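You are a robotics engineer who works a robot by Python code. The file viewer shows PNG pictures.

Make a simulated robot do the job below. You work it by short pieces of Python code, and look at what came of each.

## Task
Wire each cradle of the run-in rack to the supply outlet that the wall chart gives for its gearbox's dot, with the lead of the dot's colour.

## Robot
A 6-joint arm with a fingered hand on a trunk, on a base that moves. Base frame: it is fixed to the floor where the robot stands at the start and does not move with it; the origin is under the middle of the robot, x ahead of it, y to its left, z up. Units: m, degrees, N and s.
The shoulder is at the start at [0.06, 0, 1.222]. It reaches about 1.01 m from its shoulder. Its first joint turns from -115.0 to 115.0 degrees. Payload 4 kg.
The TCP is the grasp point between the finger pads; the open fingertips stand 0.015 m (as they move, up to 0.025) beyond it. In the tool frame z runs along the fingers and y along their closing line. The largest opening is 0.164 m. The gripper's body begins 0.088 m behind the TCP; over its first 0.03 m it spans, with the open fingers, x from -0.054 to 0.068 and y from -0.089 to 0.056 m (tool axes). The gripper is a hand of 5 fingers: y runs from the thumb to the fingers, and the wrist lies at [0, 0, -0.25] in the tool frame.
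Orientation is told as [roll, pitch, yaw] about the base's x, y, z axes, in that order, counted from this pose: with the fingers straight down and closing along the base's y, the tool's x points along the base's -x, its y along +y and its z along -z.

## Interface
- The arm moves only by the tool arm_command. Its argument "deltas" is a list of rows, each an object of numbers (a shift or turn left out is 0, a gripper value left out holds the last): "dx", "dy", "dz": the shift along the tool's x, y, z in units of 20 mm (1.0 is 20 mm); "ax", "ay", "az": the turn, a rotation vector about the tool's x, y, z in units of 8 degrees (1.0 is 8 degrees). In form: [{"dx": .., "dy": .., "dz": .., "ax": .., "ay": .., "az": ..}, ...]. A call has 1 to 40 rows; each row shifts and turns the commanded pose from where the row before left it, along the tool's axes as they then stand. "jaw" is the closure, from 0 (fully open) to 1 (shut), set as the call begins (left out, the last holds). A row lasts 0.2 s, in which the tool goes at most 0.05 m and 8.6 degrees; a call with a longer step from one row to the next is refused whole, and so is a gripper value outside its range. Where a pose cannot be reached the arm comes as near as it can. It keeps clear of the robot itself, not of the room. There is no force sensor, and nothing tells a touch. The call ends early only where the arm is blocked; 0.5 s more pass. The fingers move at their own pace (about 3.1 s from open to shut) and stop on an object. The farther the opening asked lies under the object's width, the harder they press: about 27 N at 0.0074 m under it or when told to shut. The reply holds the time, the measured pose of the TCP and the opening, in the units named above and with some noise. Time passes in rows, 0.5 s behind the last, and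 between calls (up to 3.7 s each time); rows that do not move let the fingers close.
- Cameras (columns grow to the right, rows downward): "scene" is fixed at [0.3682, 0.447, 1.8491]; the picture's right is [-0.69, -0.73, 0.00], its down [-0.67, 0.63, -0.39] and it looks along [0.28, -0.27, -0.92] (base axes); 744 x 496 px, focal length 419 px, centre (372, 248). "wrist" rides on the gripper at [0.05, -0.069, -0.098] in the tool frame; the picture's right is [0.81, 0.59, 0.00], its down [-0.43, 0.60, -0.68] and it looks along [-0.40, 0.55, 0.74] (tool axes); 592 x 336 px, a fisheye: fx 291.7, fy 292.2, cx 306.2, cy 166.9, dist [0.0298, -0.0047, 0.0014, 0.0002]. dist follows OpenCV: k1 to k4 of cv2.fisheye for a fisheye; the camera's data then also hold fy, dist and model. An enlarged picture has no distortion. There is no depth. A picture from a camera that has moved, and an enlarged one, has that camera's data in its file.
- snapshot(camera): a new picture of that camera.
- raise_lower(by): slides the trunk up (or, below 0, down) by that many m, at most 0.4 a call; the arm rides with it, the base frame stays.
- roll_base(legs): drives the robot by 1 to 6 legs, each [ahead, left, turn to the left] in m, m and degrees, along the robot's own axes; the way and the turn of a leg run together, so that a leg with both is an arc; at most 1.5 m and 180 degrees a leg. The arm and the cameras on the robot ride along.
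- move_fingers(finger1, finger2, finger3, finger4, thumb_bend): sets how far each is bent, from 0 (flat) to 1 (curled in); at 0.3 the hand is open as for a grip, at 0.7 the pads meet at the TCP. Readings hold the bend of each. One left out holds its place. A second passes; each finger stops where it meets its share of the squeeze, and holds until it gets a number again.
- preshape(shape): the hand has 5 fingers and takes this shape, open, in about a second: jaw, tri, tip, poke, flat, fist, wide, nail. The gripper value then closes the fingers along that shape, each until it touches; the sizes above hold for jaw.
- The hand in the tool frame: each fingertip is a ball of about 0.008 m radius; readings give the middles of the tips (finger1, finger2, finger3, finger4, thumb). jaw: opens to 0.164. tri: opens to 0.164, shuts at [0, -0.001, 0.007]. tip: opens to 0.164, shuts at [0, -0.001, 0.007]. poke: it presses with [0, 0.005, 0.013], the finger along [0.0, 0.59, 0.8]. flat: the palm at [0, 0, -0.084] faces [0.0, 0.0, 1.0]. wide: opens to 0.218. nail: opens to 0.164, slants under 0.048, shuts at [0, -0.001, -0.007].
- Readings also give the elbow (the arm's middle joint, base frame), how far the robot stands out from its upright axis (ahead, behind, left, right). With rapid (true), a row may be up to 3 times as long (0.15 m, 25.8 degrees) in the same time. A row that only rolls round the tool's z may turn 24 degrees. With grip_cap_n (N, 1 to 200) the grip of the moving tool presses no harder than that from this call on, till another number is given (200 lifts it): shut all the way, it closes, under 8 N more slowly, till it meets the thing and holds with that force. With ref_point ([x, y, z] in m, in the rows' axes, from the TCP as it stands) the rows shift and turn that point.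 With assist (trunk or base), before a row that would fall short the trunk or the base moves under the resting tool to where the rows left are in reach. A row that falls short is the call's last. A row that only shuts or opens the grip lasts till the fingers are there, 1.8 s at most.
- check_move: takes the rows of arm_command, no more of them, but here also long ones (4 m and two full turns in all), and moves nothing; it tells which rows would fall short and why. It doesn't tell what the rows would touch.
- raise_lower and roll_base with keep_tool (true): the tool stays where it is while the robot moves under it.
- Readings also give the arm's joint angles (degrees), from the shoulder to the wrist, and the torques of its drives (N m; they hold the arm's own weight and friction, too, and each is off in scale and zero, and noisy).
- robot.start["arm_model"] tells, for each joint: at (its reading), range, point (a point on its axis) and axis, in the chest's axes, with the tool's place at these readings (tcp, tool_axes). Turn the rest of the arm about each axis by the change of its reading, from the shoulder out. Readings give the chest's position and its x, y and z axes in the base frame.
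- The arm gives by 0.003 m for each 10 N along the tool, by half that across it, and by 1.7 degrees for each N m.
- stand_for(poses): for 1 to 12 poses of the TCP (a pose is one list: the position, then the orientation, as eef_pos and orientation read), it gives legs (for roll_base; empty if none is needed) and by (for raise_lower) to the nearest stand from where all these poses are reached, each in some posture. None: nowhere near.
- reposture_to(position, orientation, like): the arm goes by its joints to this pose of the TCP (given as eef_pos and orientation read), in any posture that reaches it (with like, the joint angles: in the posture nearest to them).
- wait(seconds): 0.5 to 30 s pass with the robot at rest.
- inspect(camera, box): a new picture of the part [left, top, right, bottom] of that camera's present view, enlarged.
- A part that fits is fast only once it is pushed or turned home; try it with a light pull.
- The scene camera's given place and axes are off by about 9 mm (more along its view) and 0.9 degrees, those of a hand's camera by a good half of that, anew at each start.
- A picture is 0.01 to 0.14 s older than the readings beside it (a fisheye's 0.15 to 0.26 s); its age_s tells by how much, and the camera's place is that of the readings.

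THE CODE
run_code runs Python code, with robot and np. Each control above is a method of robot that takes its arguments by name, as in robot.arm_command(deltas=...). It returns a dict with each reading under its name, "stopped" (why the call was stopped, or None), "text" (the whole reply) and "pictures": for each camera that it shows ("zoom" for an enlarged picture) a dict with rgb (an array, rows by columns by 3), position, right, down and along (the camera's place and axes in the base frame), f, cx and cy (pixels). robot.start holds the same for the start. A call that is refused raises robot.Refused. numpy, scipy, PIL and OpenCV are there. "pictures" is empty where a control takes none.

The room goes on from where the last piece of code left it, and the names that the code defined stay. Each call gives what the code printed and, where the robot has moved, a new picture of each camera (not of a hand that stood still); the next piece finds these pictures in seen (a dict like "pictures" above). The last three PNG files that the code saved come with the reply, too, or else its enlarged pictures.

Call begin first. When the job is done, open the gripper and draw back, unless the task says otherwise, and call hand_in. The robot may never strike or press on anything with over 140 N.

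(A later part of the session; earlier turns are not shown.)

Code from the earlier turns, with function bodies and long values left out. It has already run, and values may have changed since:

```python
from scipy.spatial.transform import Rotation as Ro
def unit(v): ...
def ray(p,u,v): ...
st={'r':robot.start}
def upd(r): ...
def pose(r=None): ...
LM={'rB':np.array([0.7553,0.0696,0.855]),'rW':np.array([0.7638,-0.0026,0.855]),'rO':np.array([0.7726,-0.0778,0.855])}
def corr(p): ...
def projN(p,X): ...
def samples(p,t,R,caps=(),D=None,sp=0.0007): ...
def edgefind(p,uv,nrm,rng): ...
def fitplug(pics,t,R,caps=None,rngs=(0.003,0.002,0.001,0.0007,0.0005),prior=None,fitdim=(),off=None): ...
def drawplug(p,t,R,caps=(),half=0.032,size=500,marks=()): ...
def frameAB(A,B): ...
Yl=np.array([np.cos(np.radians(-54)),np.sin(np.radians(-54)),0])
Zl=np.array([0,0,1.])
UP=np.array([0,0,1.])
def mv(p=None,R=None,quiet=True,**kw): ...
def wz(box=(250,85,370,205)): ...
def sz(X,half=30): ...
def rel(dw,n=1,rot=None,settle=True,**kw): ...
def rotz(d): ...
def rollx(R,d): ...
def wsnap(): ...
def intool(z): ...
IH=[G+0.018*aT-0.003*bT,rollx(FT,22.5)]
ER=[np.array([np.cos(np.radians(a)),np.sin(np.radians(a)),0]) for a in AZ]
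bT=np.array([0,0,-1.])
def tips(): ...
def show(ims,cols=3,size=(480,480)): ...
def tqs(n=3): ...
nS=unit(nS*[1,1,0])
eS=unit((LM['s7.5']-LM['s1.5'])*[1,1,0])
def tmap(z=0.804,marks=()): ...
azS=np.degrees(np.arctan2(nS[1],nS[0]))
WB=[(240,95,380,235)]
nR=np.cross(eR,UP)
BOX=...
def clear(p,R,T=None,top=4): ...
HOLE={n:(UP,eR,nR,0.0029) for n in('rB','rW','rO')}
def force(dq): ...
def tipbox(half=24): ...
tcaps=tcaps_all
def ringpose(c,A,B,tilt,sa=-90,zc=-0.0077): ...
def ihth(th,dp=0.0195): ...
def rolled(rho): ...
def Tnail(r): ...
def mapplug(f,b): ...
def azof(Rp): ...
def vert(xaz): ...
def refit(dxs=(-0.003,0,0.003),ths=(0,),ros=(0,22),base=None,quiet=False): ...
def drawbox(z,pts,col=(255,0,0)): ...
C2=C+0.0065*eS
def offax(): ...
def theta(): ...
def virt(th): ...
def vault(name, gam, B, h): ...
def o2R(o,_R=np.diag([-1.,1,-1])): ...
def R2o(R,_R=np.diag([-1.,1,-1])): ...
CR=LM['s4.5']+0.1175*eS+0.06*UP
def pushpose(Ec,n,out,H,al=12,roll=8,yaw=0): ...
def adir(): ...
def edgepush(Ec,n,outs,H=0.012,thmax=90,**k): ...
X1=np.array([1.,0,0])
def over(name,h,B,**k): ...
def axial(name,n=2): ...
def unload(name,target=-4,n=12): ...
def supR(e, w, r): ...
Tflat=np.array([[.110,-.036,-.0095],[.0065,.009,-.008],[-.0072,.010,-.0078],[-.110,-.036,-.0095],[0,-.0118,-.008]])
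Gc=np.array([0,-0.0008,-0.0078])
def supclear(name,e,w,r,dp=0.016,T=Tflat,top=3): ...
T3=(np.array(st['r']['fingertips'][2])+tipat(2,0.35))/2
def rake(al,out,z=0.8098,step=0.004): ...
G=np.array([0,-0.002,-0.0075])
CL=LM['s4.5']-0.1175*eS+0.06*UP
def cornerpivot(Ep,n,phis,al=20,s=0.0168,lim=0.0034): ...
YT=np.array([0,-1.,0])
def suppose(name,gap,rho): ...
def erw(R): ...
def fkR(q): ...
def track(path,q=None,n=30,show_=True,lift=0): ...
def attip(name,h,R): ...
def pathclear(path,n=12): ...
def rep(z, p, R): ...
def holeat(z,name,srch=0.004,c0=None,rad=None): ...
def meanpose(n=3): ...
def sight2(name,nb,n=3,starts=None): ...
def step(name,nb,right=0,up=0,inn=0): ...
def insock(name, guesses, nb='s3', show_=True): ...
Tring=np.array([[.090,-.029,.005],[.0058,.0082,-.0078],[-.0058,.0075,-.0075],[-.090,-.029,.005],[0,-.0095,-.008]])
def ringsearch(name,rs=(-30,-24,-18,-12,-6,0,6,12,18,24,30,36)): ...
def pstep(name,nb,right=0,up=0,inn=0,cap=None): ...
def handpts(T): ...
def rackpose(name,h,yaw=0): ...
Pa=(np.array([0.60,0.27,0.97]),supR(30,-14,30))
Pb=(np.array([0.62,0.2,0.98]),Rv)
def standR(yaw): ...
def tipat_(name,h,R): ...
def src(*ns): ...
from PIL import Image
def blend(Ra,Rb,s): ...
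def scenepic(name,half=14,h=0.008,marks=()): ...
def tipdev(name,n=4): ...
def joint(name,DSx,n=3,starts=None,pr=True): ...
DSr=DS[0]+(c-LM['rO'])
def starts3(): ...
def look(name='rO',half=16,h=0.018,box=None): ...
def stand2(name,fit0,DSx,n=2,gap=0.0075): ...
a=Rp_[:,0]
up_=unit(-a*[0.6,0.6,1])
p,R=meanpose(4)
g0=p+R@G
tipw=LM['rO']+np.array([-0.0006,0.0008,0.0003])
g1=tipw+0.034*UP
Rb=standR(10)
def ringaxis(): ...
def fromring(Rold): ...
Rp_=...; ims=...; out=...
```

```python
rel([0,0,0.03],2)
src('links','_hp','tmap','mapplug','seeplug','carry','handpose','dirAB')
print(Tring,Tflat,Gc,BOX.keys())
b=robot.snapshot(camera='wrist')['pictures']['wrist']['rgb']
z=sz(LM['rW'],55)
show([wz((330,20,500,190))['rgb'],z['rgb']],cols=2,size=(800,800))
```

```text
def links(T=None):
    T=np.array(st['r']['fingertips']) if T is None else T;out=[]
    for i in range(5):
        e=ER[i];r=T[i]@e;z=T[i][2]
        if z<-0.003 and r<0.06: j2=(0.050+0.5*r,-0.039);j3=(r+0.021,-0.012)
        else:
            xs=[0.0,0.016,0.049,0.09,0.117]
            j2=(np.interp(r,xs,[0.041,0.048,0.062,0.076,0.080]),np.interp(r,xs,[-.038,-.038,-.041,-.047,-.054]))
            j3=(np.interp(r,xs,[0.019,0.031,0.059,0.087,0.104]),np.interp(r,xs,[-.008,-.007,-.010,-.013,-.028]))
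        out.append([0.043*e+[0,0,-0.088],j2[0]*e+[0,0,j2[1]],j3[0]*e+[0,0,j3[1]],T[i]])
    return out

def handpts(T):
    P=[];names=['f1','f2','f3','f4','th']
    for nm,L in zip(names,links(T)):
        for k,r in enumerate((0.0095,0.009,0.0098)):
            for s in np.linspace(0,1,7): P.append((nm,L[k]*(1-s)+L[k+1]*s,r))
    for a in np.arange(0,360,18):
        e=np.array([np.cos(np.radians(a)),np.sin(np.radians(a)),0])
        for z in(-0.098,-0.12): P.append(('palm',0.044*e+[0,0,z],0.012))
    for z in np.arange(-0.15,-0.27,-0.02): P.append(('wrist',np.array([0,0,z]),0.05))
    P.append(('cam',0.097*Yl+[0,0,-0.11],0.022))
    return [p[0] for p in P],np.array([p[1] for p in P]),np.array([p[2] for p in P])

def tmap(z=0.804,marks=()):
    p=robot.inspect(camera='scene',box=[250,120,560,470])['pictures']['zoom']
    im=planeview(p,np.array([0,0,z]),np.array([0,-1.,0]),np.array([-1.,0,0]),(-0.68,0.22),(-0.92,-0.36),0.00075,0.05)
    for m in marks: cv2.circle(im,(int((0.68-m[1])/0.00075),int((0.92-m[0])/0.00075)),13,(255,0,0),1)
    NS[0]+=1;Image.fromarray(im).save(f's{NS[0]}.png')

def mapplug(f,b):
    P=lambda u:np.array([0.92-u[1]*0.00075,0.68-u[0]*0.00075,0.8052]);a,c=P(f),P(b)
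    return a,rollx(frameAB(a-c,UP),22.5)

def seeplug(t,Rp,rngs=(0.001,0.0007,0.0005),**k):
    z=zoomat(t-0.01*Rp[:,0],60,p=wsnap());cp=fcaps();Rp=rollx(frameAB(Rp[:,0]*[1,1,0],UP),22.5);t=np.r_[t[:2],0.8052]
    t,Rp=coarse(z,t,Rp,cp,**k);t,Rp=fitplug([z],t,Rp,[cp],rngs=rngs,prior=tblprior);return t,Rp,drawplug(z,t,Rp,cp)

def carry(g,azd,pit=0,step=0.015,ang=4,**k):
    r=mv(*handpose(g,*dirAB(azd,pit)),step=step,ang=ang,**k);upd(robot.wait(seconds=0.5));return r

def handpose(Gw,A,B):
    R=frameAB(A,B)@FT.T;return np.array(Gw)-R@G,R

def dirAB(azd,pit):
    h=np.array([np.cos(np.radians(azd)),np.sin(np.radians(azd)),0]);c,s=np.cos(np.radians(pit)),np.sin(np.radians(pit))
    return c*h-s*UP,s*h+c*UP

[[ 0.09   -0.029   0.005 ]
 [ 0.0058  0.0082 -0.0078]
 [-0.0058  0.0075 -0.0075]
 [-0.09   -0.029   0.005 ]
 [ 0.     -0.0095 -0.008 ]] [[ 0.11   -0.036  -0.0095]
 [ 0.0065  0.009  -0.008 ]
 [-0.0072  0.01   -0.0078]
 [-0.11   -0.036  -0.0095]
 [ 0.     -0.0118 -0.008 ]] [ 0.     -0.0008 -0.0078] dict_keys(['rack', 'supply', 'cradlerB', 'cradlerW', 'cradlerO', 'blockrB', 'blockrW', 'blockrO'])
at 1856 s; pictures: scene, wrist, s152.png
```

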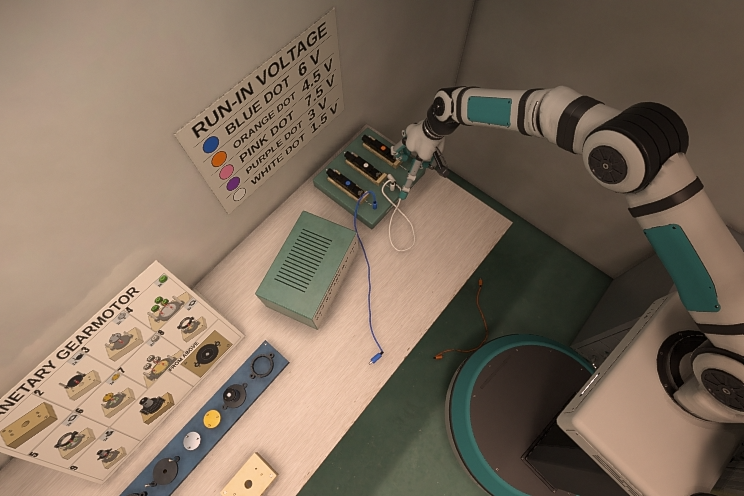

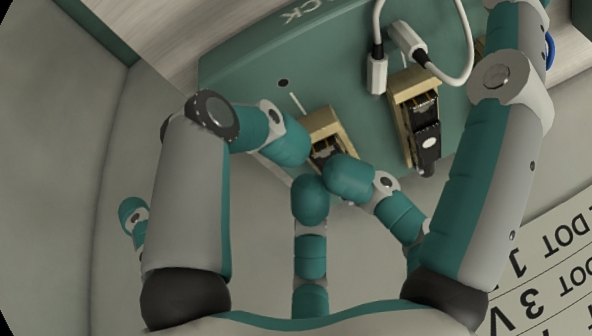

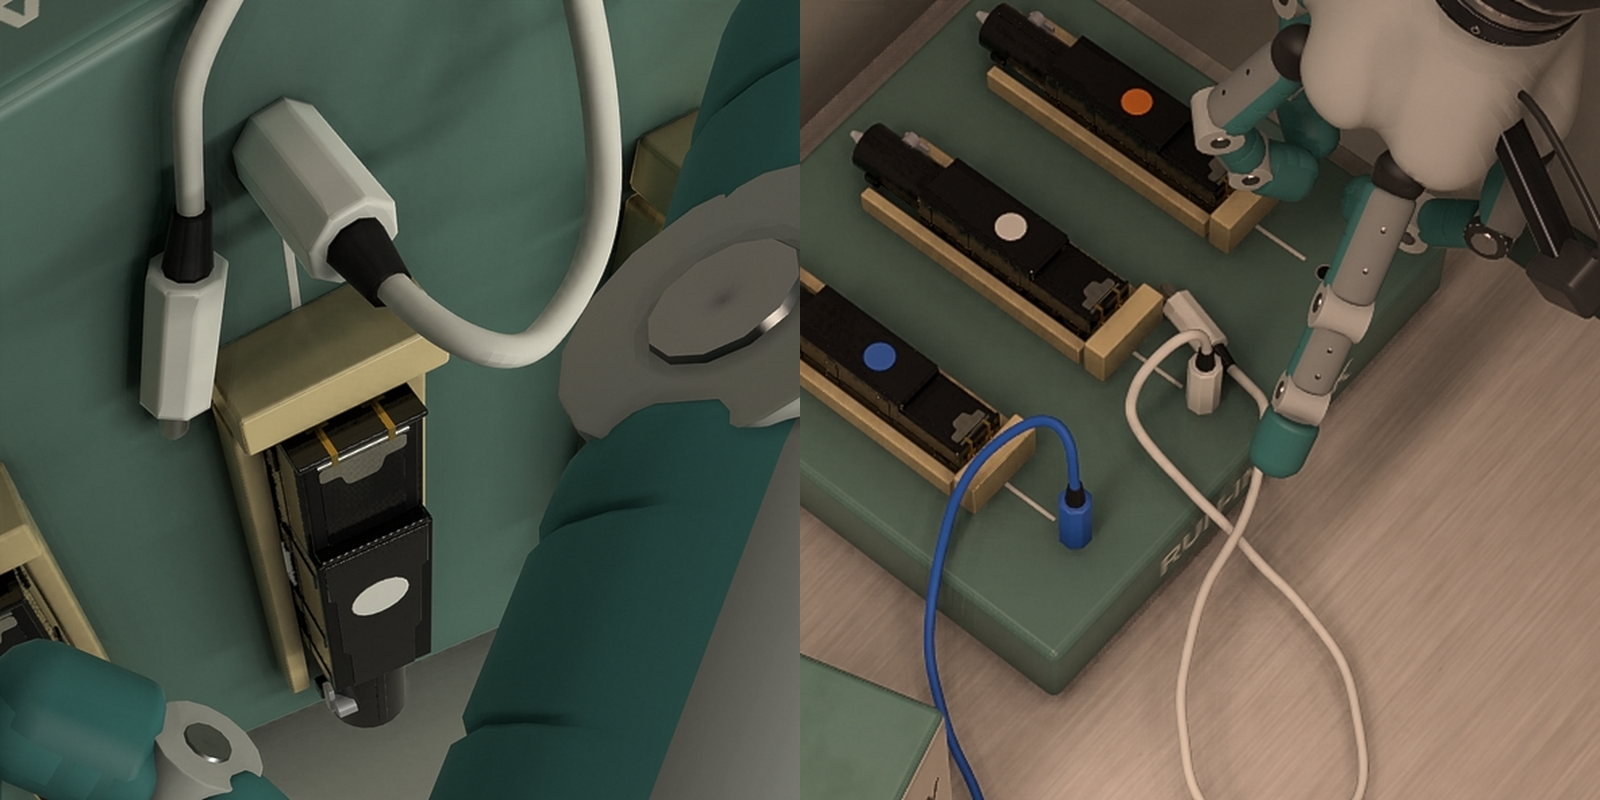

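```python
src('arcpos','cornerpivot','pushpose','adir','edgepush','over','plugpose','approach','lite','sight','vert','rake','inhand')
print('C2',C2,'CR',CR,'CL',CL,'nS',nS,'eS',eS,'nR',nR,'azS',azS,'YT',YT,'bT',bT,'Zl',Zl,'Yl',Yl)
for k in BOX: print(k,np.round(BOX[k][0],4),np.round(BOX[k][2],4))
def Tch(r): return np.array([r*ER[i]+[0,0,0.007] for i in range(5)])
Gch=np.array([0,0,0.007])
for e in (2,4,6,8,10):
    for r_ in (0,):
        R=supR(e,0,r_);print(e,[clear(LM['s1.5']+0.019*nS-R@Gch,R,Tch(rad),3) for rad in (0.0125,0.021)])
```

```text
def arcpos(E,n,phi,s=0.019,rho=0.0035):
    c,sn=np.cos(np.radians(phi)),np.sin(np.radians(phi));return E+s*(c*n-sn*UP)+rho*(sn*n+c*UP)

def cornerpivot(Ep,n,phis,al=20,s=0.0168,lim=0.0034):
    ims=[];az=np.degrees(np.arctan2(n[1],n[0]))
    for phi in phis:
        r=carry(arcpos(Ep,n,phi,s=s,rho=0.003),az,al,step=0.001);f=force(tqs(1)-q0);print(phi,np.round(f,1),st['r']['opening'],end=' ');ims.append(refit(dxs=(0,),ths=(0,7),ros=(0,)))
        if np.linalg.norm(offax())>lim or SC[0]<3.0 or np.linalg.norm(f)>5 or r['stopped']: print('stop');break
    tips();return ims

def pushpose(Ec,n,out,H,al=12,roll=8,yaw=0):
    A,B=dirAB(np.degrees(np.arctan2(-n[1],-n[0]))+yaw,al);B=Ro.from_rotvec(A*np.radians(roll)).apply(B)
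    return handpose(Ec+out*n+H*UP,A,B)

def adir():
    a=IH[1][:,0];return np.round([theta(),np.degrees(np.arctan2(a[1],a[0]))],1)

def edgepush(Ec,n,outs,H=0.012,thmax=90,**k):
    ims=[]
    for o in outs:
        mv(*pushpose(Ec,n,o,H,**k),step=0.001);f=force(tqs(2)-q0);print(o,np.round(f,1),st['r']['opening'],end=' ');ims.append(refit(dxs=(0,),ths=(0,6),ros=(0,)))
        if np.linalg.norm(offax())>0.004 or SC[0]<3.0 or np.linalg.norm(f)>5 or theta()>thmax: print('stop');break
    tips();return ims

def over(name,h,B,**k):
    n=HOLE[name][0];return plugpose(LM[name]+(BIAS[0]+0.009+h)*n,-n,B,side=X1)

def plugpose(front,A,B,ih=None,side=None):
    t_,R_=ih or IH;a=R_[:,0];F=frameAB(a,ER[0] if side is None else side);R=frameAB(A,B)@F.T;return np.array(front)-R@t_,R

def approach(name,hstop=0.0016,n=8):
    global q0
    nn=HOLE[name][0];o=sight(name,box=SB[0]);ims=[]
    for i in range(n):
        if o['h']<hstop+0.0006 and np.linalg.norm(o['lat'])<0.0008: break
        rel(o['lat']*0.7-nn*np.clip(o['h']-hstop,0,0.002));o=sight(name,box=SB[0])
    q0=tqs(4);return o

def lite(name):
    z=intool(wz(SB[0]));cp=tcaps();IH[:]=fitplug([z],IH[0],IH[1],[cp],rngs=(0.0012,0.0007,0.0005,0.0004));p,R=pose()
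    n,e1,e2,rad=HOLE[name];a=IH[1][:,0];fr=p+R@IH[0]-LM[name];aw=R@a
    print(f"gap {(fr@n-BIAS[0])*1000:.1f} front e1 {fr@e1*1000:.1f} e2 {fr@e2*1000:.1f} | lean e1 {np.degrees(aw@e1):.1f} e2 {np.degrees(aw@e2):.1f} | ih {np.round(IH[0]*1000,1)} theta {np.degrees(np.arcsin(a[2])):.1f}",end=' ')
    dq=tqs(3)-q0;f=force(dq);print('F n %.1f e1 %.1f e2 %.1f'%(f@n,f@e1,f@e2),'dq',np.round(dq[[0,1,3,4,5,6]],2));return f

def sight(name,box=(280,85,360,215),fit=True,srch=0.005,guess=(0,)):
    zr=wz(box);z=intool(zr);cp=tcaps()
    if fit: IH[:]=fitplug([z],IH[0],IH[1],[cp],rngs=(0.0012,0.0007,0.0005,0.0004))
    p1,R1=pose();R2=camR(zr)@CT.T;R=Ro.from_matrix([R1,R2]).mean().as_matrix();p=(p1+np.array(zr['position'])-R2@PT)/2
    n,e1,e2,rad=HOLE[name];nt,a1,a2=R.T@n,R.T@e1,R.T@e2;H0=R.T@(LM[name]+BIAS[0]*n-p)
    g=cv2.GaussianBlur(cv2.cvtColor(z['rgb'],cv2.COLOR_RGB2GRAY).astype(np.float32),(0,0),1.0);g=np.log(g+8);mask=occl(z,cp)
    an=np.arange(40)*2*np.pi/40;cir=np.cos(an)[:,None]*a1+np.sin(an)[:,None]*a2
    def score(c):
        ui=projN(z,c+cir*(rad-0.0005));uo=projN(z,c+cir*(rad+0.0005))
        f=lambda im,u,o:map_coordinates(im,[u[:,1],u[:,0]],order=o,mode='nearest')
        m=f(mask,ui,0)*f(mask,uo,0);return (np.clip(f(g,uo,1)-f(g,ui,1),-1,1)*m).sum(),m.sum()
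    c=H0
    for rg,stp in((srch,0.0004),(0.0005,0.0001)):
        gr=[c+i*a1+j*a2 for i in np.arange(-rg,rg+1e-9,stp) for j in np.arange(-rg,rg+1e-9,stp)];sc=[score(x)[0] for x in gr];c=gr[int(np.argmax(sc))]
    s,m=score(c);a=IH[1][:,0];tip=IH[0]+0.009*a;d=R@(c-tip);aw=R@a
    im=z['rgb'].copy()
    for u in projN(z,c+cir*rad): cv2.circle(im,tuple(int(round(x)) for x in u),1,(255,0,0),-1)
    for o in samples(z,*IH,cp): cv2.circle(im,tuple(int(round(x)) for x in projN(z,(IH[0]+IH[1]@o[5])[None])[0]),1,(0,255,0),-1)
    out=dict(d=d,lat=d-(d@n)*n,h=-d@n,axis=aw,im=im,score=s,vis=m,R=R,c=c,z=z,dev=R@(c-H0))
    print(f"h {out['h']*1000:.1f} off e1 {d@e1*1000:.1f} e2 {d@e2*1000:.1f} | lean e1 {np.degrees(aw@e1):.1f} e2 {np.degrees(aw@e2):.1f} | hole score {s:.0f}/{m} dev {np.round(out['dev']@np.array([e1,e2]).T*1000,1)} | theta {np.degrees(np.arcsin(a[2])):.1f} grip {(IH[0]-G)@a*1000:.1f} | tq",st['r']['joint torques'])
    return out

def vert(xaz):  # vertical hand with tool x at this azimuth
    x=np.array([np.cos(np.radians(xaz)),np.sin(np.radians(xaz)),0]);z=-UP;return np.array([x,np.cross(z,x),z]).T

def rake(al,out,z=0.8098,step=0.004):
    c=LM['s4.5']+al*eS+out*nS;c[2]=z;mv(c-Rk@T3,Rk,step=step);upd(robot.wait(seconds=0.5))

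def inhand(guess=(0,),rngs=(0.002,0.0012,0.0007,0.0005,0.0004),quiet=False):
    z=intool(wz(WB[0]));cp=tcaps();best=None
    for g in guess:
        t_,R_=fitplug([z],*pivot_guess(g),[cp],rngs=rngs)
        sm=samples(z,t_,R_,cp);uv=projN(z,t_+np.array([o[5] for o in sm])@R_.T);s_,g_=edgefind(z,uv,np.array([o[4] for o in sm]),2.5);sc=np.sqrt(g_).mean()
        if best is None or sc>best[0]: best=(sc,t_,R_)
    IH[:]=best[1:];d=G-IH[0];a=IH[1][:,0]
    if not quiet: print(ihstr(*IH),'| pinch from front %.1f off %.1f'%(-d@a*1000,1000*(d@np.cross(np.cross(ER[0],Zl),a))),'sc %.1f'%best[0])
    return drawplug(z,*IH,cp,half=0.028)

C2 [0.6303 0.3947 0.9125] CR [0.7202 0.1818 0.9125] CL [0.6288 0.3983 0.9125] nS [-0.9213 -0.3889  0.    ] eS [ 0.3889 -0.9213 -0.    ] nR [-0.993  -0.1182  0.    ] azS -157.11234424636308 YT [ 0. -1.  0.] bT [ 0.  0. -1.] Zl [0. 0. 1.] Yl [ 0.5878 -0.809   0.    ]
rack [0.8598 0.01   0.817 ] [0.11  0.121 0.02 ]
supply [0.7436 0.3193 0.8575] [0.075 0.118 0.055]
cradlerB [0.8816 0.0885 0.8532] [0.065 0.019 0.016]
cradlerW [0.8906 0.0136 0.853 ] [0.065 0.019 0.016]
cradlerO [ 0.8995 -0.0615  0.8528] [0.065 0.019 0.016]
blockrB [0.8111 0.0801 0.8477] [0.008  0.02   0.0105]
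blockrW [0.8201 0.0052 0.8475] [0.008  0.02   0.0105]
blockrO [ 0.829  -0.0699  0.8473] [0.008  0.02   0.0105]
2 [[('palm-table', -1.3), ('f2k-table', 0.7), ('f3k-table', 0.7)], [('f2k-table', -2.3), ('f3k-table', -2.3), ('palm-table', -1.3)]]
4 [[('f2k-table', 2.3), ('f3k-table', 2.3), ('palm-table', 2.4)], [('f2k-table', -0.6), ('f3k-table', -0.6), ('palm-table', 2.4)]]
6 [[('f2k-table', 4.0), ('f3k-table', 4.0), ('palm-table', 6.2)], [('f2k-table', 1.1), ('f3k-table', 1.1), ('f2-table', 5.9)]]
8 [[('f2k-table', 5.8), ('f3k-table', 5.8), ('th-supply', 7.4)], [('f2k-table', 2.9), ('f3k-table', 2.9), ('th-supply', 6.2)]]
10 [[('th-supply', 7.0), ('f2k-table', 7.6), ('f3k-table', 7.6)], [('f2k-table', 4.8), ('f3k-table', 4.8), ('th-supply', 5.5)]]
at 1856 s; pictures: none, as the robot has not moved
```

```python
print([(j.get('range')) for j in robot.start['arm_model']['joints']] if 'joints' in robot.start['arm_model'] else robot.start['arm_model'])
def chuckR(yaw,tilt=0):
    # vertical hand, thumb toward the rack's front turned by yaw; tilt: hand leans back over the front
    R=frameAB(-UP,rotz(yaw)@nR)@frameAB(Zl,YT).T
    return Ro.from_rotvec(np.cross(UP,nR)*np.radians(tilt)).as_matrix()@R
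for yaw in (-20,-10,0,10,20):
    R=chuckR(yaw);print(yaw,[clear(LM['rO']+(0.001+0.019)*UP-R@Gch,R,Tch(rad),2) for rad in (0.0125,0.02,0.026)])
print(Pa,Pb)
R=chuckR(0);P0=(LM['rO']+0.02*UP-R@Gch,R);P1=(P0[0]+[0,0,0.08],R)
for nm in ('s1.5','s4.5','s6'):
    R=supR(7,0,0);print(nm);q=track([P1,P0,P1,Pb,Pa,(LM[nm]+0.06*nS+0.01*UP-R@Gch,R),(LM[nm]+0.019*nS-R@Gch,R)])
```

```text
{'at': [19.19, 14.84, 0.0, 118.49, 0.0, 46.67, -109.19], 'range': [[-112.0, 112.0], [-18.0, 155.0], [0.0, 0.0], [2.0, 147.0], [-164.0, 164.0], [-81.0, 81.0], [-172.0, 172.0]], 'point': [[0.0588, -0.0004, -0.0996], [0.0587, -0.0004, 0.0004], [0.0842, -0.0094, 0.1027], [0.1792, -0.0426, 0.3315], [0.2934, -0.0823, 0.2712], [0.4825, -0.148, 0.0828], [0.4825, -0.148, 0.0128]], 'axis': [[0.0011, 0.0004, -1.0], [0.3287, 0.9444, 0.0007], [0.0, 0.0, 0.0], [0.3287, 0.9444, 0.0007], [0.6878, -0.2388, -0.6855], [0.3286, 0.9445, 0.0007], [0.0011, 0.0003, -1.0]], 'slides': [False, False, False, False, False, False, False], 'tcp': [0.4827, -0.1479, -0.1672], 'tool_axes': [[-1.0, -0.0001, -0.0011], [-0.0001, 1.0, 0.0003], [0.0011, 0.0003, -1.0]]}
-20 [[('f2-blockrO', 3.8), ('f2-cradlerO', 9.4)], [('f2-blockrO', -0.6), ('f2-cradlerO', 4.3)], [('f2-blockrO', -4.4), ('f2-cradlerO', -0.3)]]
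-10 [[('f2-blockrO', 4.9), ('f3-blockrO', 8.8)], [('f2-blockrO', 0.8), ('f3-blockrO', 5.4)], [('f2-blockrO', -2.9), ('f2-cradlerO', 2.1)]]
0 [[('f3-blockrO', 6.5), ('f2-blockrO', 6.5)], [('f2-blockrO', 2.7), ('f3-blockrO', 2.7)], [('f2-blockrO', -0.6), ('f3-blockrO', -0.6)]]
10 [[('f3-blockrO', 4.9), ('f2-blockrO', 8.8)], [('f3-blockrO', 0.8), ('f2-blockrO', 5.4)], [('f3-blockrO', -2.9), ('f3-cradlerO', 2.1)]]
20 [[('f3-blockrO', 3.8), ('f3-cradlerO', 9.4)], [('f3-blockrO', -0.6), ('f3-cradlerO', 4.3)], [('f3-blockrO', -4.4), ('f3-cradlerO', -0.3)]]
(array([0.6 , 0.27, 0.97]), array([[-0.1132, -0.5051,  0.8556],
       [-0.8943,  0.4271,  0.1338],
       [-0.433 , -0.75  , -0.5   ]])) (array([0.62, 0.2 , 0.98]), array([[-0.9659, -0.2588, -0.    ],
       [-0.2588,  0.9659, -0.    ],
       [ 0.    ,  0.    , -1.    ]]))
s1.5
[  6.  68.  45.  -0.  67. -13.]  wrist range [ -0.  37. -40.] [ 19.  67. -13.] err 0.0
[  6.  76.  41.  -0.  62. -13.]  wrist range [ -0.  62. -13.] [ -0.  67. -13.] err 0.0
[  6.  68.  45.  -0.  67. -13.]  wrist range [ -0.  62. -13.] [ -0.  67. -13.] err 0.0
[-20.  41.  90.   0.  49. -86.]  wrist range [ -0.  49. -86.] [  0.  67. -13.] err 0.0
[ -36.   38.  125. -147.   46.   20.]  wrist range [-147.   19.  -86.] [ 0. 49. 20.] err 0.0
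[ -41.   71.  110. -162.   84.    0.]  wrist range [-162.   46.    0.] [-147.   84.   20.] err 0.0
[ -39.   73.  102. -163.   79.   -1.]  wrist range [-163.   79.   -1.] [-162.   84.    0.] err 0.0
s4.5
[  6.  68.  45.  -0.  67. -13.]  wrist range [ -0.  37. -40.] [ 19.  67. -13.] err 0.0
[  6.  76.  41.  -0.  62. -13.]  wrist range [ -0.  62. -13.] [ -0.  67. -13.] err 0.0
[  6.  68.  45.  -0.  67. -13.]  wrist range [ -0.  62. -13.] [ -0.  67. -13.] err 0.0
[-20.  41.  90.   0.  49. -86.]  wrist range [ -0.  49. -86.] [  0.  67. -13.] err 0.0
[ -36.   38.  125. -147.   46.   20.]  wrist range [-147.   19.  -86.] [ 0. 49. 20.] err 0.0
[ -27.   71.  113. -176.   86.    0.]  wrist range [-176.   46.    0.] [-147.   86.   20.] err 0.0
[ -27.   73.  105. -176.   81.   -0.]  wrist range [-176.   81.   -0.] [-176.   86.    0.] err 0.0
s6
[  6.  68.  45.  -0.  67. -13.]  wrist range [ -0.  37. -40.] [ 19.  67. -13.] err 0.0
[  6.  76.  41.  -0.  62. -13.]  wrist range [ -0.  62. -13.] [ -0.  67. -13.] err 0.0
[  6.  68.  45.  -0.  67. -13.]  wrist range [ -0.  62. -13.] [ -0.  67. -13.] err 0.0
[-20.  41.  90.   0.  49. -86.]  wrist range [ -0.  49. -86.] [  0.  67. -13.] err 0.0
[ -36.   38.  125. -147.   46.   20.]  wrist range [-147.   19.  -86.] [ 0. 49. 20.] err 0.0
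[ -20.   71.  113. -183.   86.   -0.]  wrist range [-183.   46.   -0.] [-147.   86.   20.] err 0.0
[ -20.   73.  105. -182.   81.    0.]  wrist range [-183.   81.   -0.] [-182.   86.    0.] err 0.0
at 1856 s; pictures: none, as the robot has not moved
```

```python
print('X1',X1)
def chuckAt(name,dp,R): return LM[name]+dp*HOLE[name][0]-R@Gch,R
for r_ in (-72,72):
    R=supR(7,0,r_);print(r_,'x',np.round(R[:,0],2),'cam dir',np.round(R@Yl,2),clear(*chuckAt('s4.5',0.019,R),Tch(0.0125),3))
def pitchback(R,deg): return Ro.from_rotvec(-eS*np.radians(deg)).as_matrix()@R
Rsup=supR(7,0,-72);Rv=pitchback(Rsup,83);print(np.round(Rv,2))
for yaw in (-144,144,-72,72):
    R=chuckR(yaw);print(yaw,'xaz',np.round(np.degrees(np.arctan2(R[1,0],R[0,0]))),'cam',np.round(R@Yl,2))
R=chuckR(-72);P0=chuckAt('rO',0.02,R);P1=(P0[0]+[0,0,0.08],R)
for lift in (0,-0.1,-0.2):
  for nm in ('s1.5','s6'):
    print(lift,nm);q=track([P1,P0,P1,(np.array([0.62,0.2,0.98]),Rv),(LM[nm]+0.07*nS+0.04*UP,pitchback(Rsup,15)),chuckAt(nm,0.05,Rsup),chuckAt(nm,0.019,Rsup)],lift=lift)
```

```text
X1 [1. 0. 0.]
-72 x [ 0.23 -0.24  0.94] cam dir [-0.14  0.58  0.8 ] [('f3k-table', 4.9), ('f4k-table', 4.9), ('f1-supply', 7.7)]
72 x [ 0.01 -0.33 -0.94] cam dir [ 0.34 -0.89 -0.31] [('f1k-table', 4.9), ('f2k-table', 4.9), ('f4-supply', 7.7)]
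[[ 1.    0.09  0.  ]
 [ 0.09 -1.   -0.  ]
 [ 0.    0.   -1.  ]]
-144 xaz -47.0 cam [0.99 0.12 0.  ]
144 xaz -119.0 cam [ 0.42 -0.91  0.  ]
-72 xaz 25.0 cam [0.19 0.98 0.  ]
72 xaz 169.0 cam [-0.73 -0.68  0.  ]
0 s1.5
[ 6. 68. 45. -0. 67. 59.]  wrist range [ -0.  37. -40.] [19. 67. 59.] err 0.0
[ 6. 76. 41. -0. 62. 59.]  wrist range [-0. 62. 59.] [-0. 67. 59.] err 0.0
[ 6. 68. 45. -0. 67. 59.]  wrist range [-0. 62. 59.] [-0. 67. 59.] err 0.0
[-20.  41.  90.  -0.  50. 105.]  wrist range [-0. 50. 59.] [ -0.  67. 105.] err 0.0
[ -41.   56.  118. -161.   63.  286.]  wrist range [-165.    3.  105.] [  0.  63. 286.] err 0.0
[ -41.   73.  107. -162.   83.  288.]  wrist range [-162.   63.  286.] [-161.   83.  288.] err 0.0
[ -39.   73.  102. -163.   79.  287.]  wrist range [-163.   79.  287.] [-162.   83.  288.] err 0.0
0 s6
[ 6. 68. 45. -0. 67. 59.]  wrist range [ -0.  37. -40.] [19. 67. 59.] err 0.0
[ 6. 76. 41. -0. 62. 59.]  wrist range [-0. 62. 59.] [-0. 67. 59.] err 0.0
[ 6. 68. 45. -0. 67. 59.]  wrist range [-0. 62. 59.] [-0. 67. 59.] err 0.0
[-20.  41.  90.  -0.  50. 105.]  wrist range [-0. 50. 59.] [ -0.  67. 105.] err 0.0
[-20.  56. 121. 178.  65. -72.]  wrist range [ -0.   2. -72.] [178.  65. 105.] err 0.0
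[-20.  73. 110. 178.  85. -72.]  wrist range [178.  65. -72.] [178.  85. -72.] err 0.0
[-21.  73. 105. 178.  81. -72.]  wrist range [178.  81. -72.] [178.  85. -72.] err 0.0
-0.1 s1.5
[ 6. 61. 43. -0. 75. 59.]  wrist range [ -0.  37. -40.] [19. 75. 59.] err 0.0
[ 6. 66. 45. -0. 68. 59.]  wrist range [-0. 68. 59.] [-0. 75. 59.] err 0.0
[ 6. 61. 43. -0. 75. 59.]  wrist range [-0. 68. 59.] [-0. 75. 59.] err 0.0
[-20.  32.  88.  -0.  60. 105.]  wrist range [-0. 60. 59.] [ -0.  75. 105.] err 0.0
[ -41.   39.  126. -159.   54.  283.]  wrist range [-160.    4.  105.] [  0.  60. 283.] err 0.0
[ -41.   56.  119. -162.   78.  286.]  wrist range [-162.   54.  283.] [-159.   78.  286.] err 0.0
[ -39.   57.  114. -163.   74.  285.]  wrist range [-163.   74.  285.] [-162.   78.  286.] err 0.0
-0.1 s6
[ 6. 61. 43. -0. 75. 59.]  wrist range [ -0.  37. -40.] [19. 75. 59.] err 0.0
[ 6. 66. 45. -0. 68. 59.]  wrist range [-0. 68. 59.] [-0. 75. 59.] err 0.0
[ 6. 61. 43. -0. 75. 59.]  wrist range [-0. 68. 59.] [-0. 75. 59.] err 0.0
[-20.  32.  88.  -0.  60. 105.]  wrist range [-0. 60. 59.] [ -0.  75. 105.] err 0.0
[-20.  38. 129. 177.  56. -71.]  wrist range [ -0.   2. -71.] [177.  60. 105.] err 0.0
[-20.  56. 122. 178.  80. -72.]  wrist range [177.  56. -72.] [178.  80. -71.] err 0.0
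[-21.  57. 117. 178.  76. -72.]  wrist range [178.  76. -72.] [178.  80. -72.] err 0.0
-0.2 s1.5
[ 6. 60. 32. -0. 88. 59.]  wrist range [ -0.  37. -40.] [19. 88. 59.] err 0.0
[ 6. 60. 42. -0. 78. 59.]  wrist range [-0. 78. 59.] [-0. 88. 59.] err 0.0
[ 6. 60. 32. -0. 88. 59.]  wrist range [-0. 78. 59.] [-0. 88. 59.] err 0.0
[-20.  27.  81.  -0.  72. 105.]  wrist range [-0. 72. 59.] [ -0.  88. 105.] err 0.0
[ -41.   23.  130. -155.   43.  276.]  wrist range [-155.    7.  105.] [  0.  72. 276.] err 0.0
[ -41.   40.  127. -161.   70.  284.]  wrist range [-161.   43.  276.] [-155.   70.  284.] err 0.0
[ -39.   41.  121. -162.   67.  283.]  wrist range [-162.   67.  283.] [-161.   70.  284.] err 0.0
-0.2 s6
[ 6. 60. 32. -0. 88. 59.]  wrist range [ -0.  37. -40.] [19. 88. 59.] err 0.0
[ 6. 60. 42. -0. 78. 59.]  wrist range [-0. 78. 59.] [-0. 88. 59.] err 0.0
[ 6. 60. 32. -0. 88. 59.]  wrist range [-0. 78. 59.] [-0. 88. 59.] err 0.0
[-20.  27.  81.  -0.  72. 105.]  wrist range [-0. 72. 59.] [ -0.  88. 105.] err 0.0
[-20.  21. 133. 177.  42. -71.]  wrist range [ -0.   2. -71.] [177.  72. 105.] err 0.0
[-20.  39. 130. 178.  71. -71.]  wrist range [177.  42. -71.] [178.  71. -71.] err 0.0
[-21.  40. 124. 178.  68. -71.]  wrist range [178.  68. -71.] [178.  71. -71.] err 0.0
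at 1856 s; pictures: none, as the robot has not moved
```

```python
rel([0,0,0.05],3)
mv(np.array([0.69,-0.08,0.99]),vert(100),jaw=0.7,grip_cap_n=200);upd(robot.wait(seconds=0.5))
print(st['r']['joint angles']);tips();print('T3',T3)
tmap()
W1=wsnap();S1=corr(robot.inspect(camera='scene',box=[330,150,450,270])['pictures']['zoom'])
Image.fromarray(S1['rgb']).save('sz.png');Image.fromarray(W1['rgb']).resize((1184,672)).save('w.png');print(S1['rgb'].shape)
```

```text
[7.4, 45.5, 0.0, 79.8, -0.2, 54.3, -17.1]
bend [0.0, 0.62, 0.62, 0.09, 0.52] [[112.7, -35.9, -10.9], [18.7, 26.1, -6.9], [-18.7, 25.8, -7.6], [-108.3, -34.9, -6.9], [-0.7, -33.2, -6.8]]
T3 [-0.0467  0.0641  0.0066]
(496, 744, 3)
at 1860 s; pictures: scene, wrist, s153.png, sz.png, w.png
```

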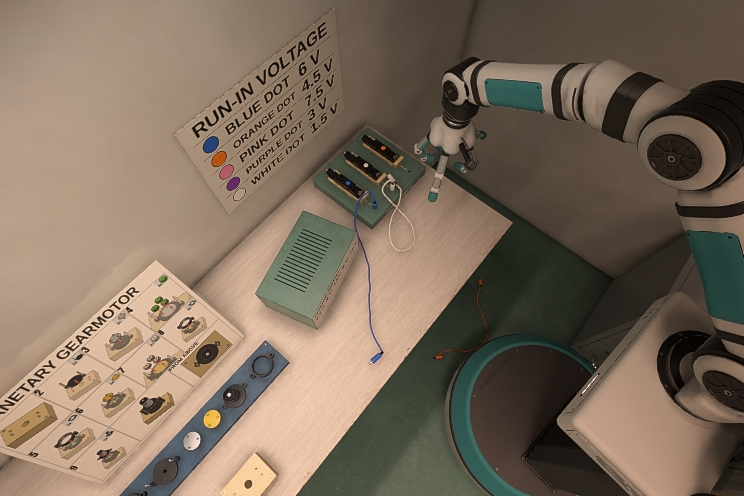

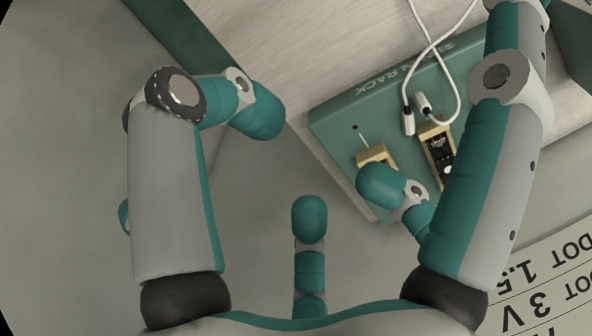

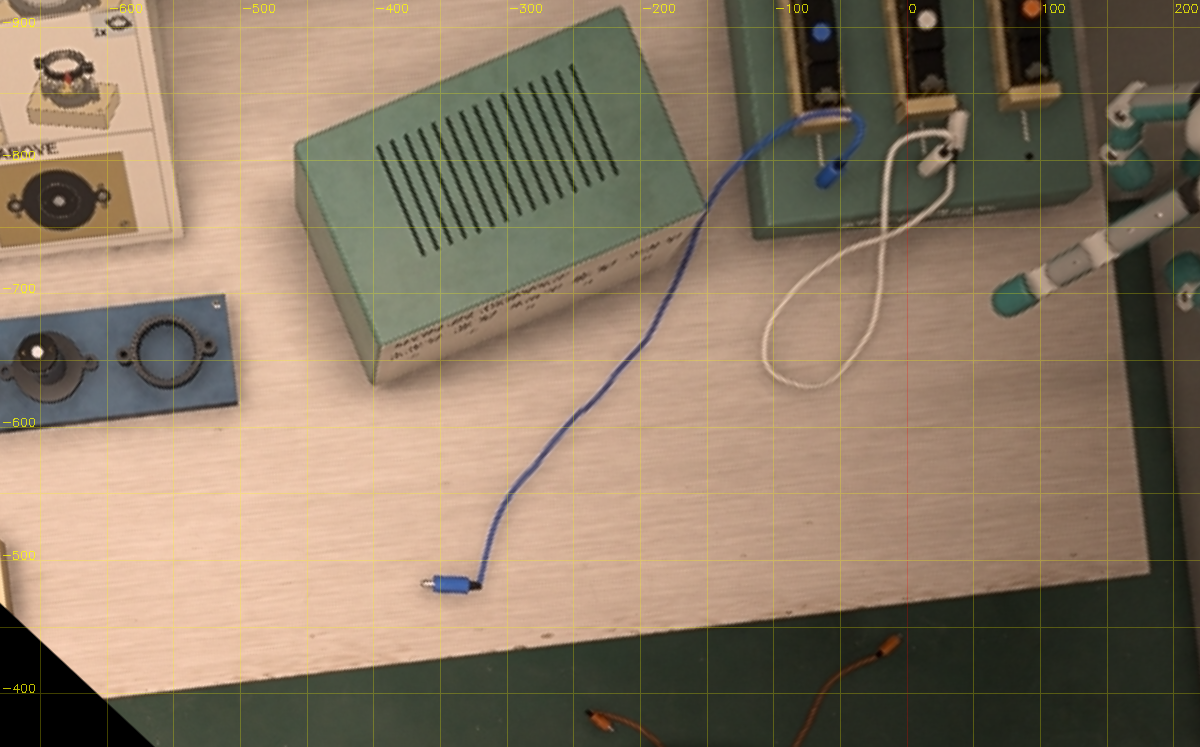

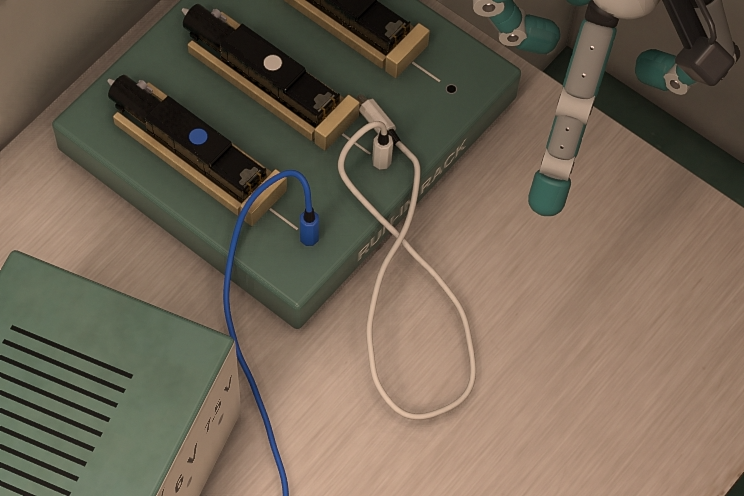

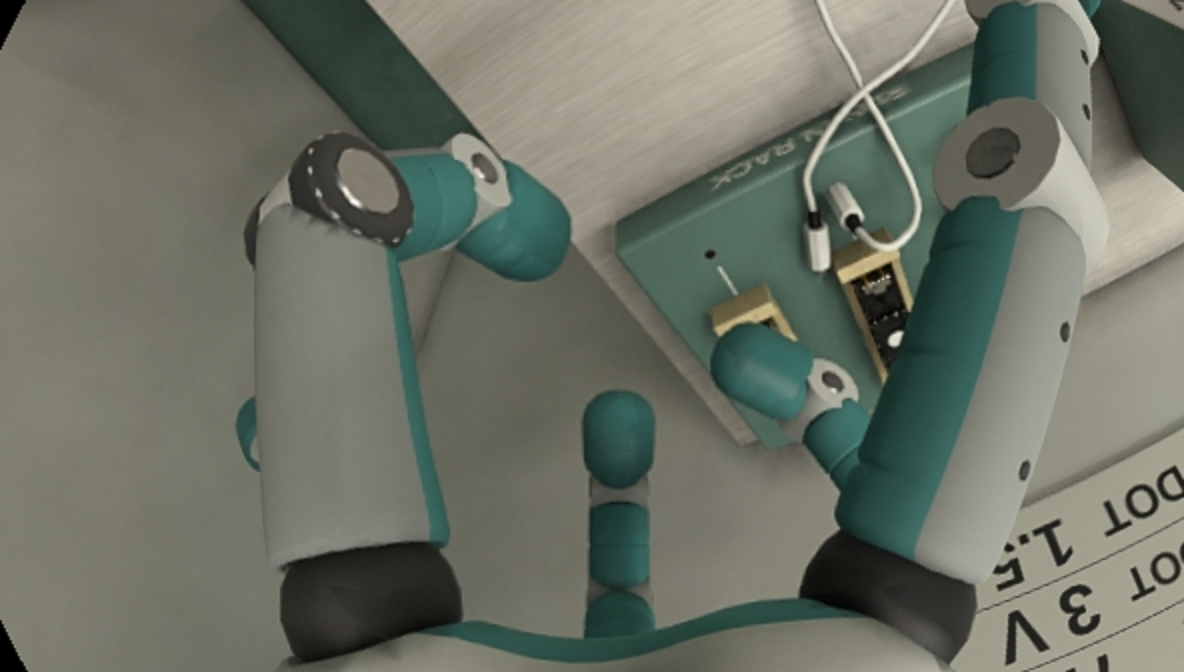

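```python
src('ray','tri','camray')
def curve3(P1,u1,P2,u2):
    u2=np.array(u2,float);dd=np.r_[0,np.cumsum(np.linalg.norm(np.diff(u2,axis=0),axis=1))];ss=np.linspace(0,dd[-1],200);U=np.c_[np.interp(ss,dd,u2[:,0]),np.interp(ss,dd,u2[:,1])]
    R2=[ray(P2,*u) for u in U];out=[]
    for u in u1:
        o1,d1=ray(P1,*u);best=None
        for o2,d2 in R2:
            A=np.c_[d1,-d2];s=np.linalg.lstsq(A,o2-o1,rcond=None)[0];a,b=o1+s[0]*d1,o2+s[1]*d2;e=np.linalg.norm(a-b)
            if best is None or e<best[0]: best=(e,(a+b)/2)
        out.append(best[1]);print(u,np.round(best[1],4),'%.1f'%(1000*best[0]))
    return np.array(out)
S1c=dict(S1);S1c['position']=np.array(S1['position'])-DSr
CB=curve3(S1c,[(399,142),(411,155),(417,175),(413,205),(400,237),(383,275),(372,315)],W1,np.array([(815,225),(813,212),(808,190),(813,160),(835,120),(865,93),(900,62),(930,30),(950,3)])/2)
```

```text
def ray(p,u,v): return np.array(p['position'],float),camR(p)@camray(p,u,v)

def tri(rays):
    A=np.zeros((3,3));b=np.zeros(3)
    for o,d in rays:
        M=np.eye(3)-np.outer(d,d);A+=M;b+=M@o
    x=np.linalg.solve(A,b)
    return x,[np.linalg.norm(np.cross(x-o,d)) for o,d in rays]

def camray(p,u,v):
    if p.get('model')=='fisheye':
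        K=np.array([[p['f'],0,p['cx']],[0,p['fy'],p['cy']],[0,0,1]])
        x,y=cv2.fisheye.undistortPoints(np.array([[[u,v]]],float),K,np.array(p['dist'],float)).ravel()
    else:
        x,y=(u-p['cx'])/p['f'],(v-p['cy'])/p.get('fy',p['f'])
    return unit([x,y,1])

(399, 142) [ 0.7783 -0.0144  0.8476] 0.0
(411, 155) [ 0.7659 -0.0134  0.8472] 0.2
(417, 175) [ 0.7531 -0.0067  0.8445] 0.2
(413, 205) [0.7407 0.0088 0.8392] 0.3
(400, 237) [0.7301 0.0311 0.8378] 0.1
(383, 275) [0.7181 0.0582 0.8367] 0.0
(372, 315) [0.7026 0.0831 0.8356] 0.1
at 1860 s; pictures: none, as the robot has not moved
```

```python
mv(np.array([0.66,0.04,0.99]),vert(20));mv(np.array([0.685,0.098,0.97]),vert(-45));
P=(np.array([0.69,0.095,0.875]),vert(-45));print(pathclear([P]));mv(*P,step=0.015,jaw=0.8);upd(robot.wait(seconds=1));print(st['r']['joint angles']);tips()
W2=corr(wz((200,20,420,200)));Image.fromarray(W2['rgb']).save('w.png');print(W2['rgb'].shape)
S2=corr(robot.inspect(camera='scene',box=[330,150,450,270])['pictures']['zoom']);Image.fromarray(S2['rgb']).save('sz.png')
```

```text
[('f1-blockrB', 25.1)]
[-8.6, 57.1, 0.0, 76.9, 0.2, 45.7, 143.8]
bend [0.0, 0.68, 0.68, 0.07, 0.56] [[112.0, -36.2, -10.7], [13.8, 20.6, -7.7], [-13.9, 19.8, -6.8], [-108.9, -35.0, -7.0], [-0.2, -24.0, -8.0]]
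(592, 592, 3)
at 1869 s; pictures: scene, wrist, w.png, sz.png
```

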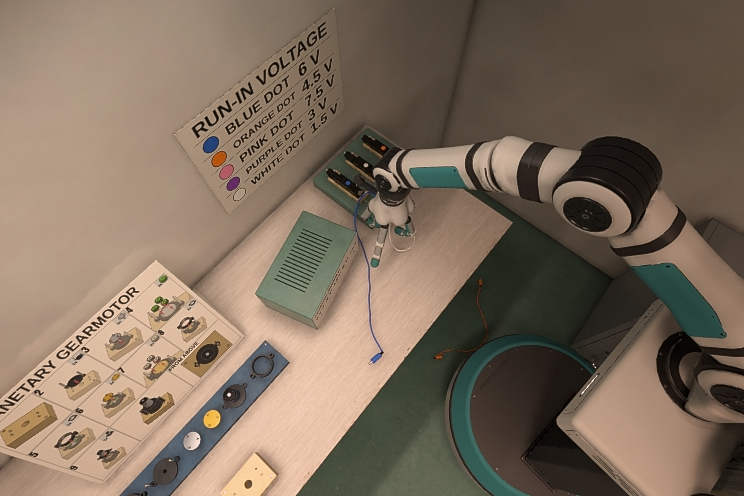

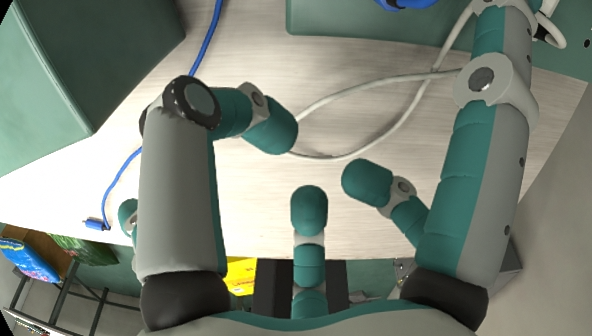

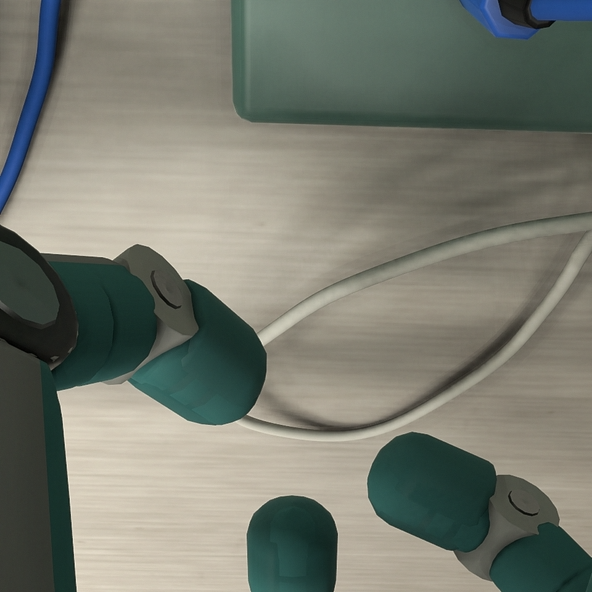

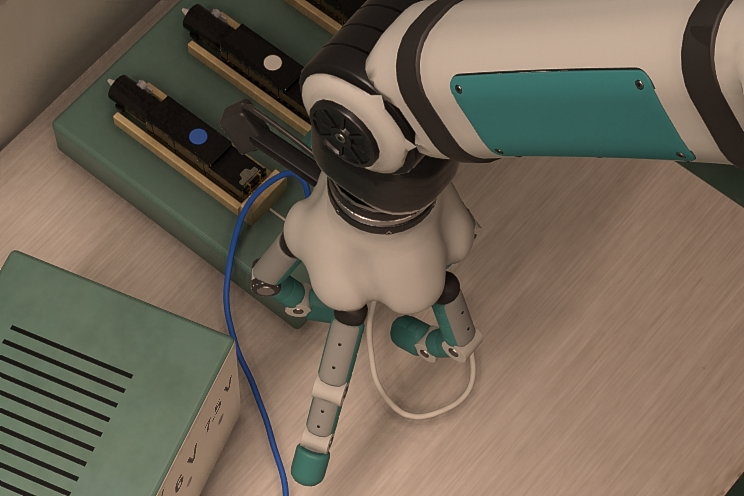

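```python
CB=curve3(S1c,[(383,275),(376,297),(372,315),(370,335),(371,355),(376,378)],W2,[(262,342),(300,308),(330,293),(400,265),(470,241),(540,225),(590,220)])
for i in (2,3,4):
    d=CB[i-1]-CB[i+1];az=np.degrees(np.arctan2(d[1],d[0]));R=vert(az);p=CB[i]-R@np.array([0,-0.001,-0.0075])
    T=np.array(st['r']['fingertips']);print(i,round(az),clear(p,R,T,4))
```

```text
(383, 275) [0.7192 0.057  0.8333] 0.2
(376, 297) [0.711  0.0711 0.8327] 0.1
(372, 315) [0.7037 0.0817 0.8319] 0.1
(370, 335) [0.695  0.0919 0.8298] 0.0
(371, 355) [0.6836 0.1021 0.8322] 0.1
(376, 378) [0.674  0.1036 0.8167] 4.4
2 -52 [('f1-rack', -11.7), ('th-rack', -10.4), ('f1-blockrW', 1.2), ('f1-plugrW', 7.1)]
3 -45 [('f1-rack', -13.7), ('th-rack', 1.7), ('f1k-plugrB', 5.9), ('f1-blockrW', 7.5)]
4 -29 [('f1-rack', -11.4), ('f1-plugrB', -5.2), ('f1-blockrB', -4.8), ('f1k-plugrB', -1.5)]
at 1869 s; pictures: none, as the robot has not moved
```

```python
res=[];T=np.array(st['r']['fingertips']);Gk=np.array([0,-0.001,-0.0075]);c=0.5*(CB[3]+CB[4])*[1,1,0]+[0,0,0.830]
for xaz in (-65,-55,-45):
    for pt_ in (6,9,12,15):
        for ro in (0,5,10):
            R=vert(xaz);R=Ro.from_rotvec(R[:,1]*np.radians(pt_)).as_matrix()@R;R=Ro.from_rotvec(R[:,0]*np.radians(ro)).as_matrix()@R
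            res.append((clear(c-R@Gk,R,T,3),xaz,pt_,ro,R))
res.sort(key=lambda x:-x[0][0][1])
for x in res[:6]: print(x[:4])
```

```text
([('f4-table', 7.0), ('f1-plugrB', 9.7), ('f1-rack', 9.9)], -45, 9, 10)
([('th-rack', 5.4), ('f4-table', 7.0), ('f1-rack', 9.9)], -55, 9, 10)
([('f1-rack', 4.1), ('th-rack', 5.0), ('f1-plugrW', 9.5)], -55, 6, 10)
([('f1-rack', 4.1), ('f1-plugrB', 10.4), ('f1k-plugrB', 11.4)], -45, 6, 10)
([('f4-table', 4.1), ('f1-rack', 6.9), ('f1-plugrB', 7.0)], -45, 9, 5)
([('th-rack', 3.7), ('f4-table', 4.1), ('f1-rack', 6.9)], -55, 9, 5)
at 1869 s; pictures: none, as the robot has not moved
```

```python
Rq=res[0][4];P=(c-Rq@Gk,Rq);P_=(P[0]+[0,0,0.03],Rq);print(pathclear([P_,P]))
q0=tqs(2);mv(*P_,step=0.01,ang=3);mv(*P,step=0.006);print(np.round(force(tqs(2)-q0),1));A1=wz((250,100,380,230))['rgb']
upd(robot.arm_command(deltas=[{}]*6,jaw=1.0,grip_cap_n=6));print(st['r']['opening']);tips();A2=wz((250,100,380,230))['rgb']
show([A1,A2],cols=2)
```

```text
[('f1-plugrB', 22.6), ('f4-table', 7.0)]
[-1.8 -0.3  3.6]
0.0
bend [0.14, 0.74, 0.74, 0.15, 0.65] [[103.6, -32.7, -1.8], [4.8, 5.6, -3.4], [-4.9, 4.9, -3.5], [-101.8, -33.3, -1.2], [-0.7, -9.4, -5.2]]
at 1876 s; pictures: scene, wrist, s154.png
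```

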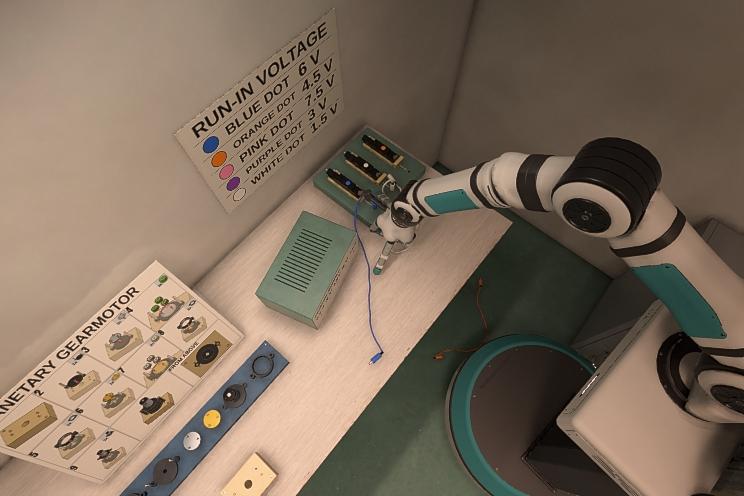

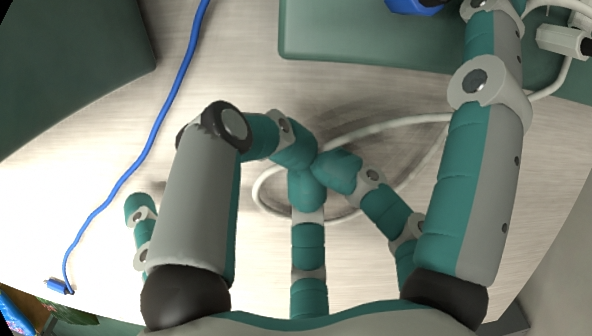

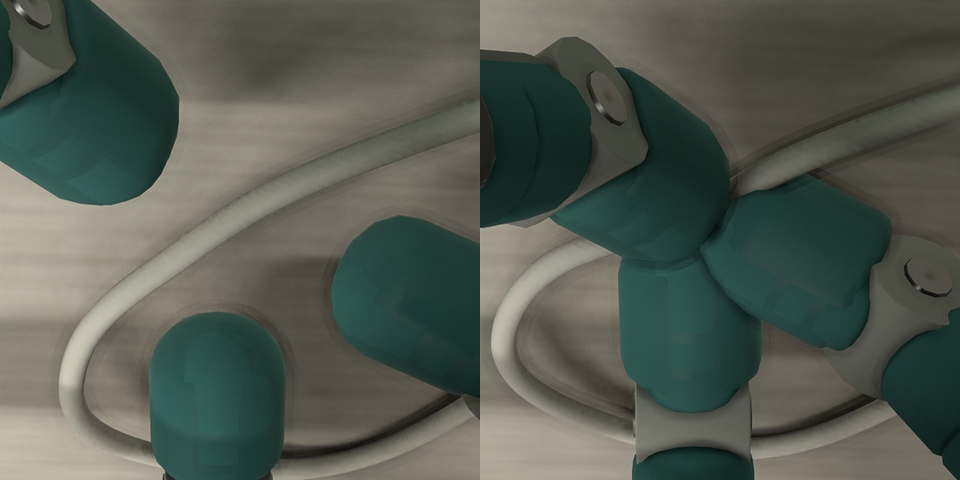

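```python
mv(pose()[0]+[-0.01,0,0.04],pose()[1],step=0.015);mv(np.array([0.66,0.09,0.97]),vert(-45));mv(np.array([0.66,0.09,0.97]),vert(40));mv(np.array([0.67,0.095,0.96]),vert(128),jaw=0.84,grip_cap_n=200)
upd(robot.wait(seconds=0.5));T=np.array(st['r']['fingertips']);tips()
c=np.array([0.685,0.100,0.818]);R=vert(128);print(clear(c-R@Gk,R,T,4))
P=(c-R@Gk+[0,0,0.04],R);print(pathclear([P]));mv(*P,step=0.015);upd(robot.wait(seconds=1))
W3=corr(wz((200,20,420,200)));Image.fromarray(W3['rgb']).save('w.png')
S3=corr(robot.inspect(camera='scene',box=[330,150,450,270])['pictures']['zoom']);Image.fromarray(S3['rgb']).save('sz.png')
```

```text
bend [0.0, 0.7, 0.7, 0.0, 0.57] [[113.1, -36.9, -11.2], [13.4, 16.5, -7.5], [-12.9, 17.3, -7.6], [-112.6, -36.2, -11.0], [-0.3, -20.7, -8.0]]
[('f3-rack', -8.4), ('f3k-rack', 2.5), ('f2-table', 6.7), ('f3-table', 6.8)]
[('f2k-supply', 16.6)]
at 1889 s; pictures: scene, wrist, w.png, sz.png
```

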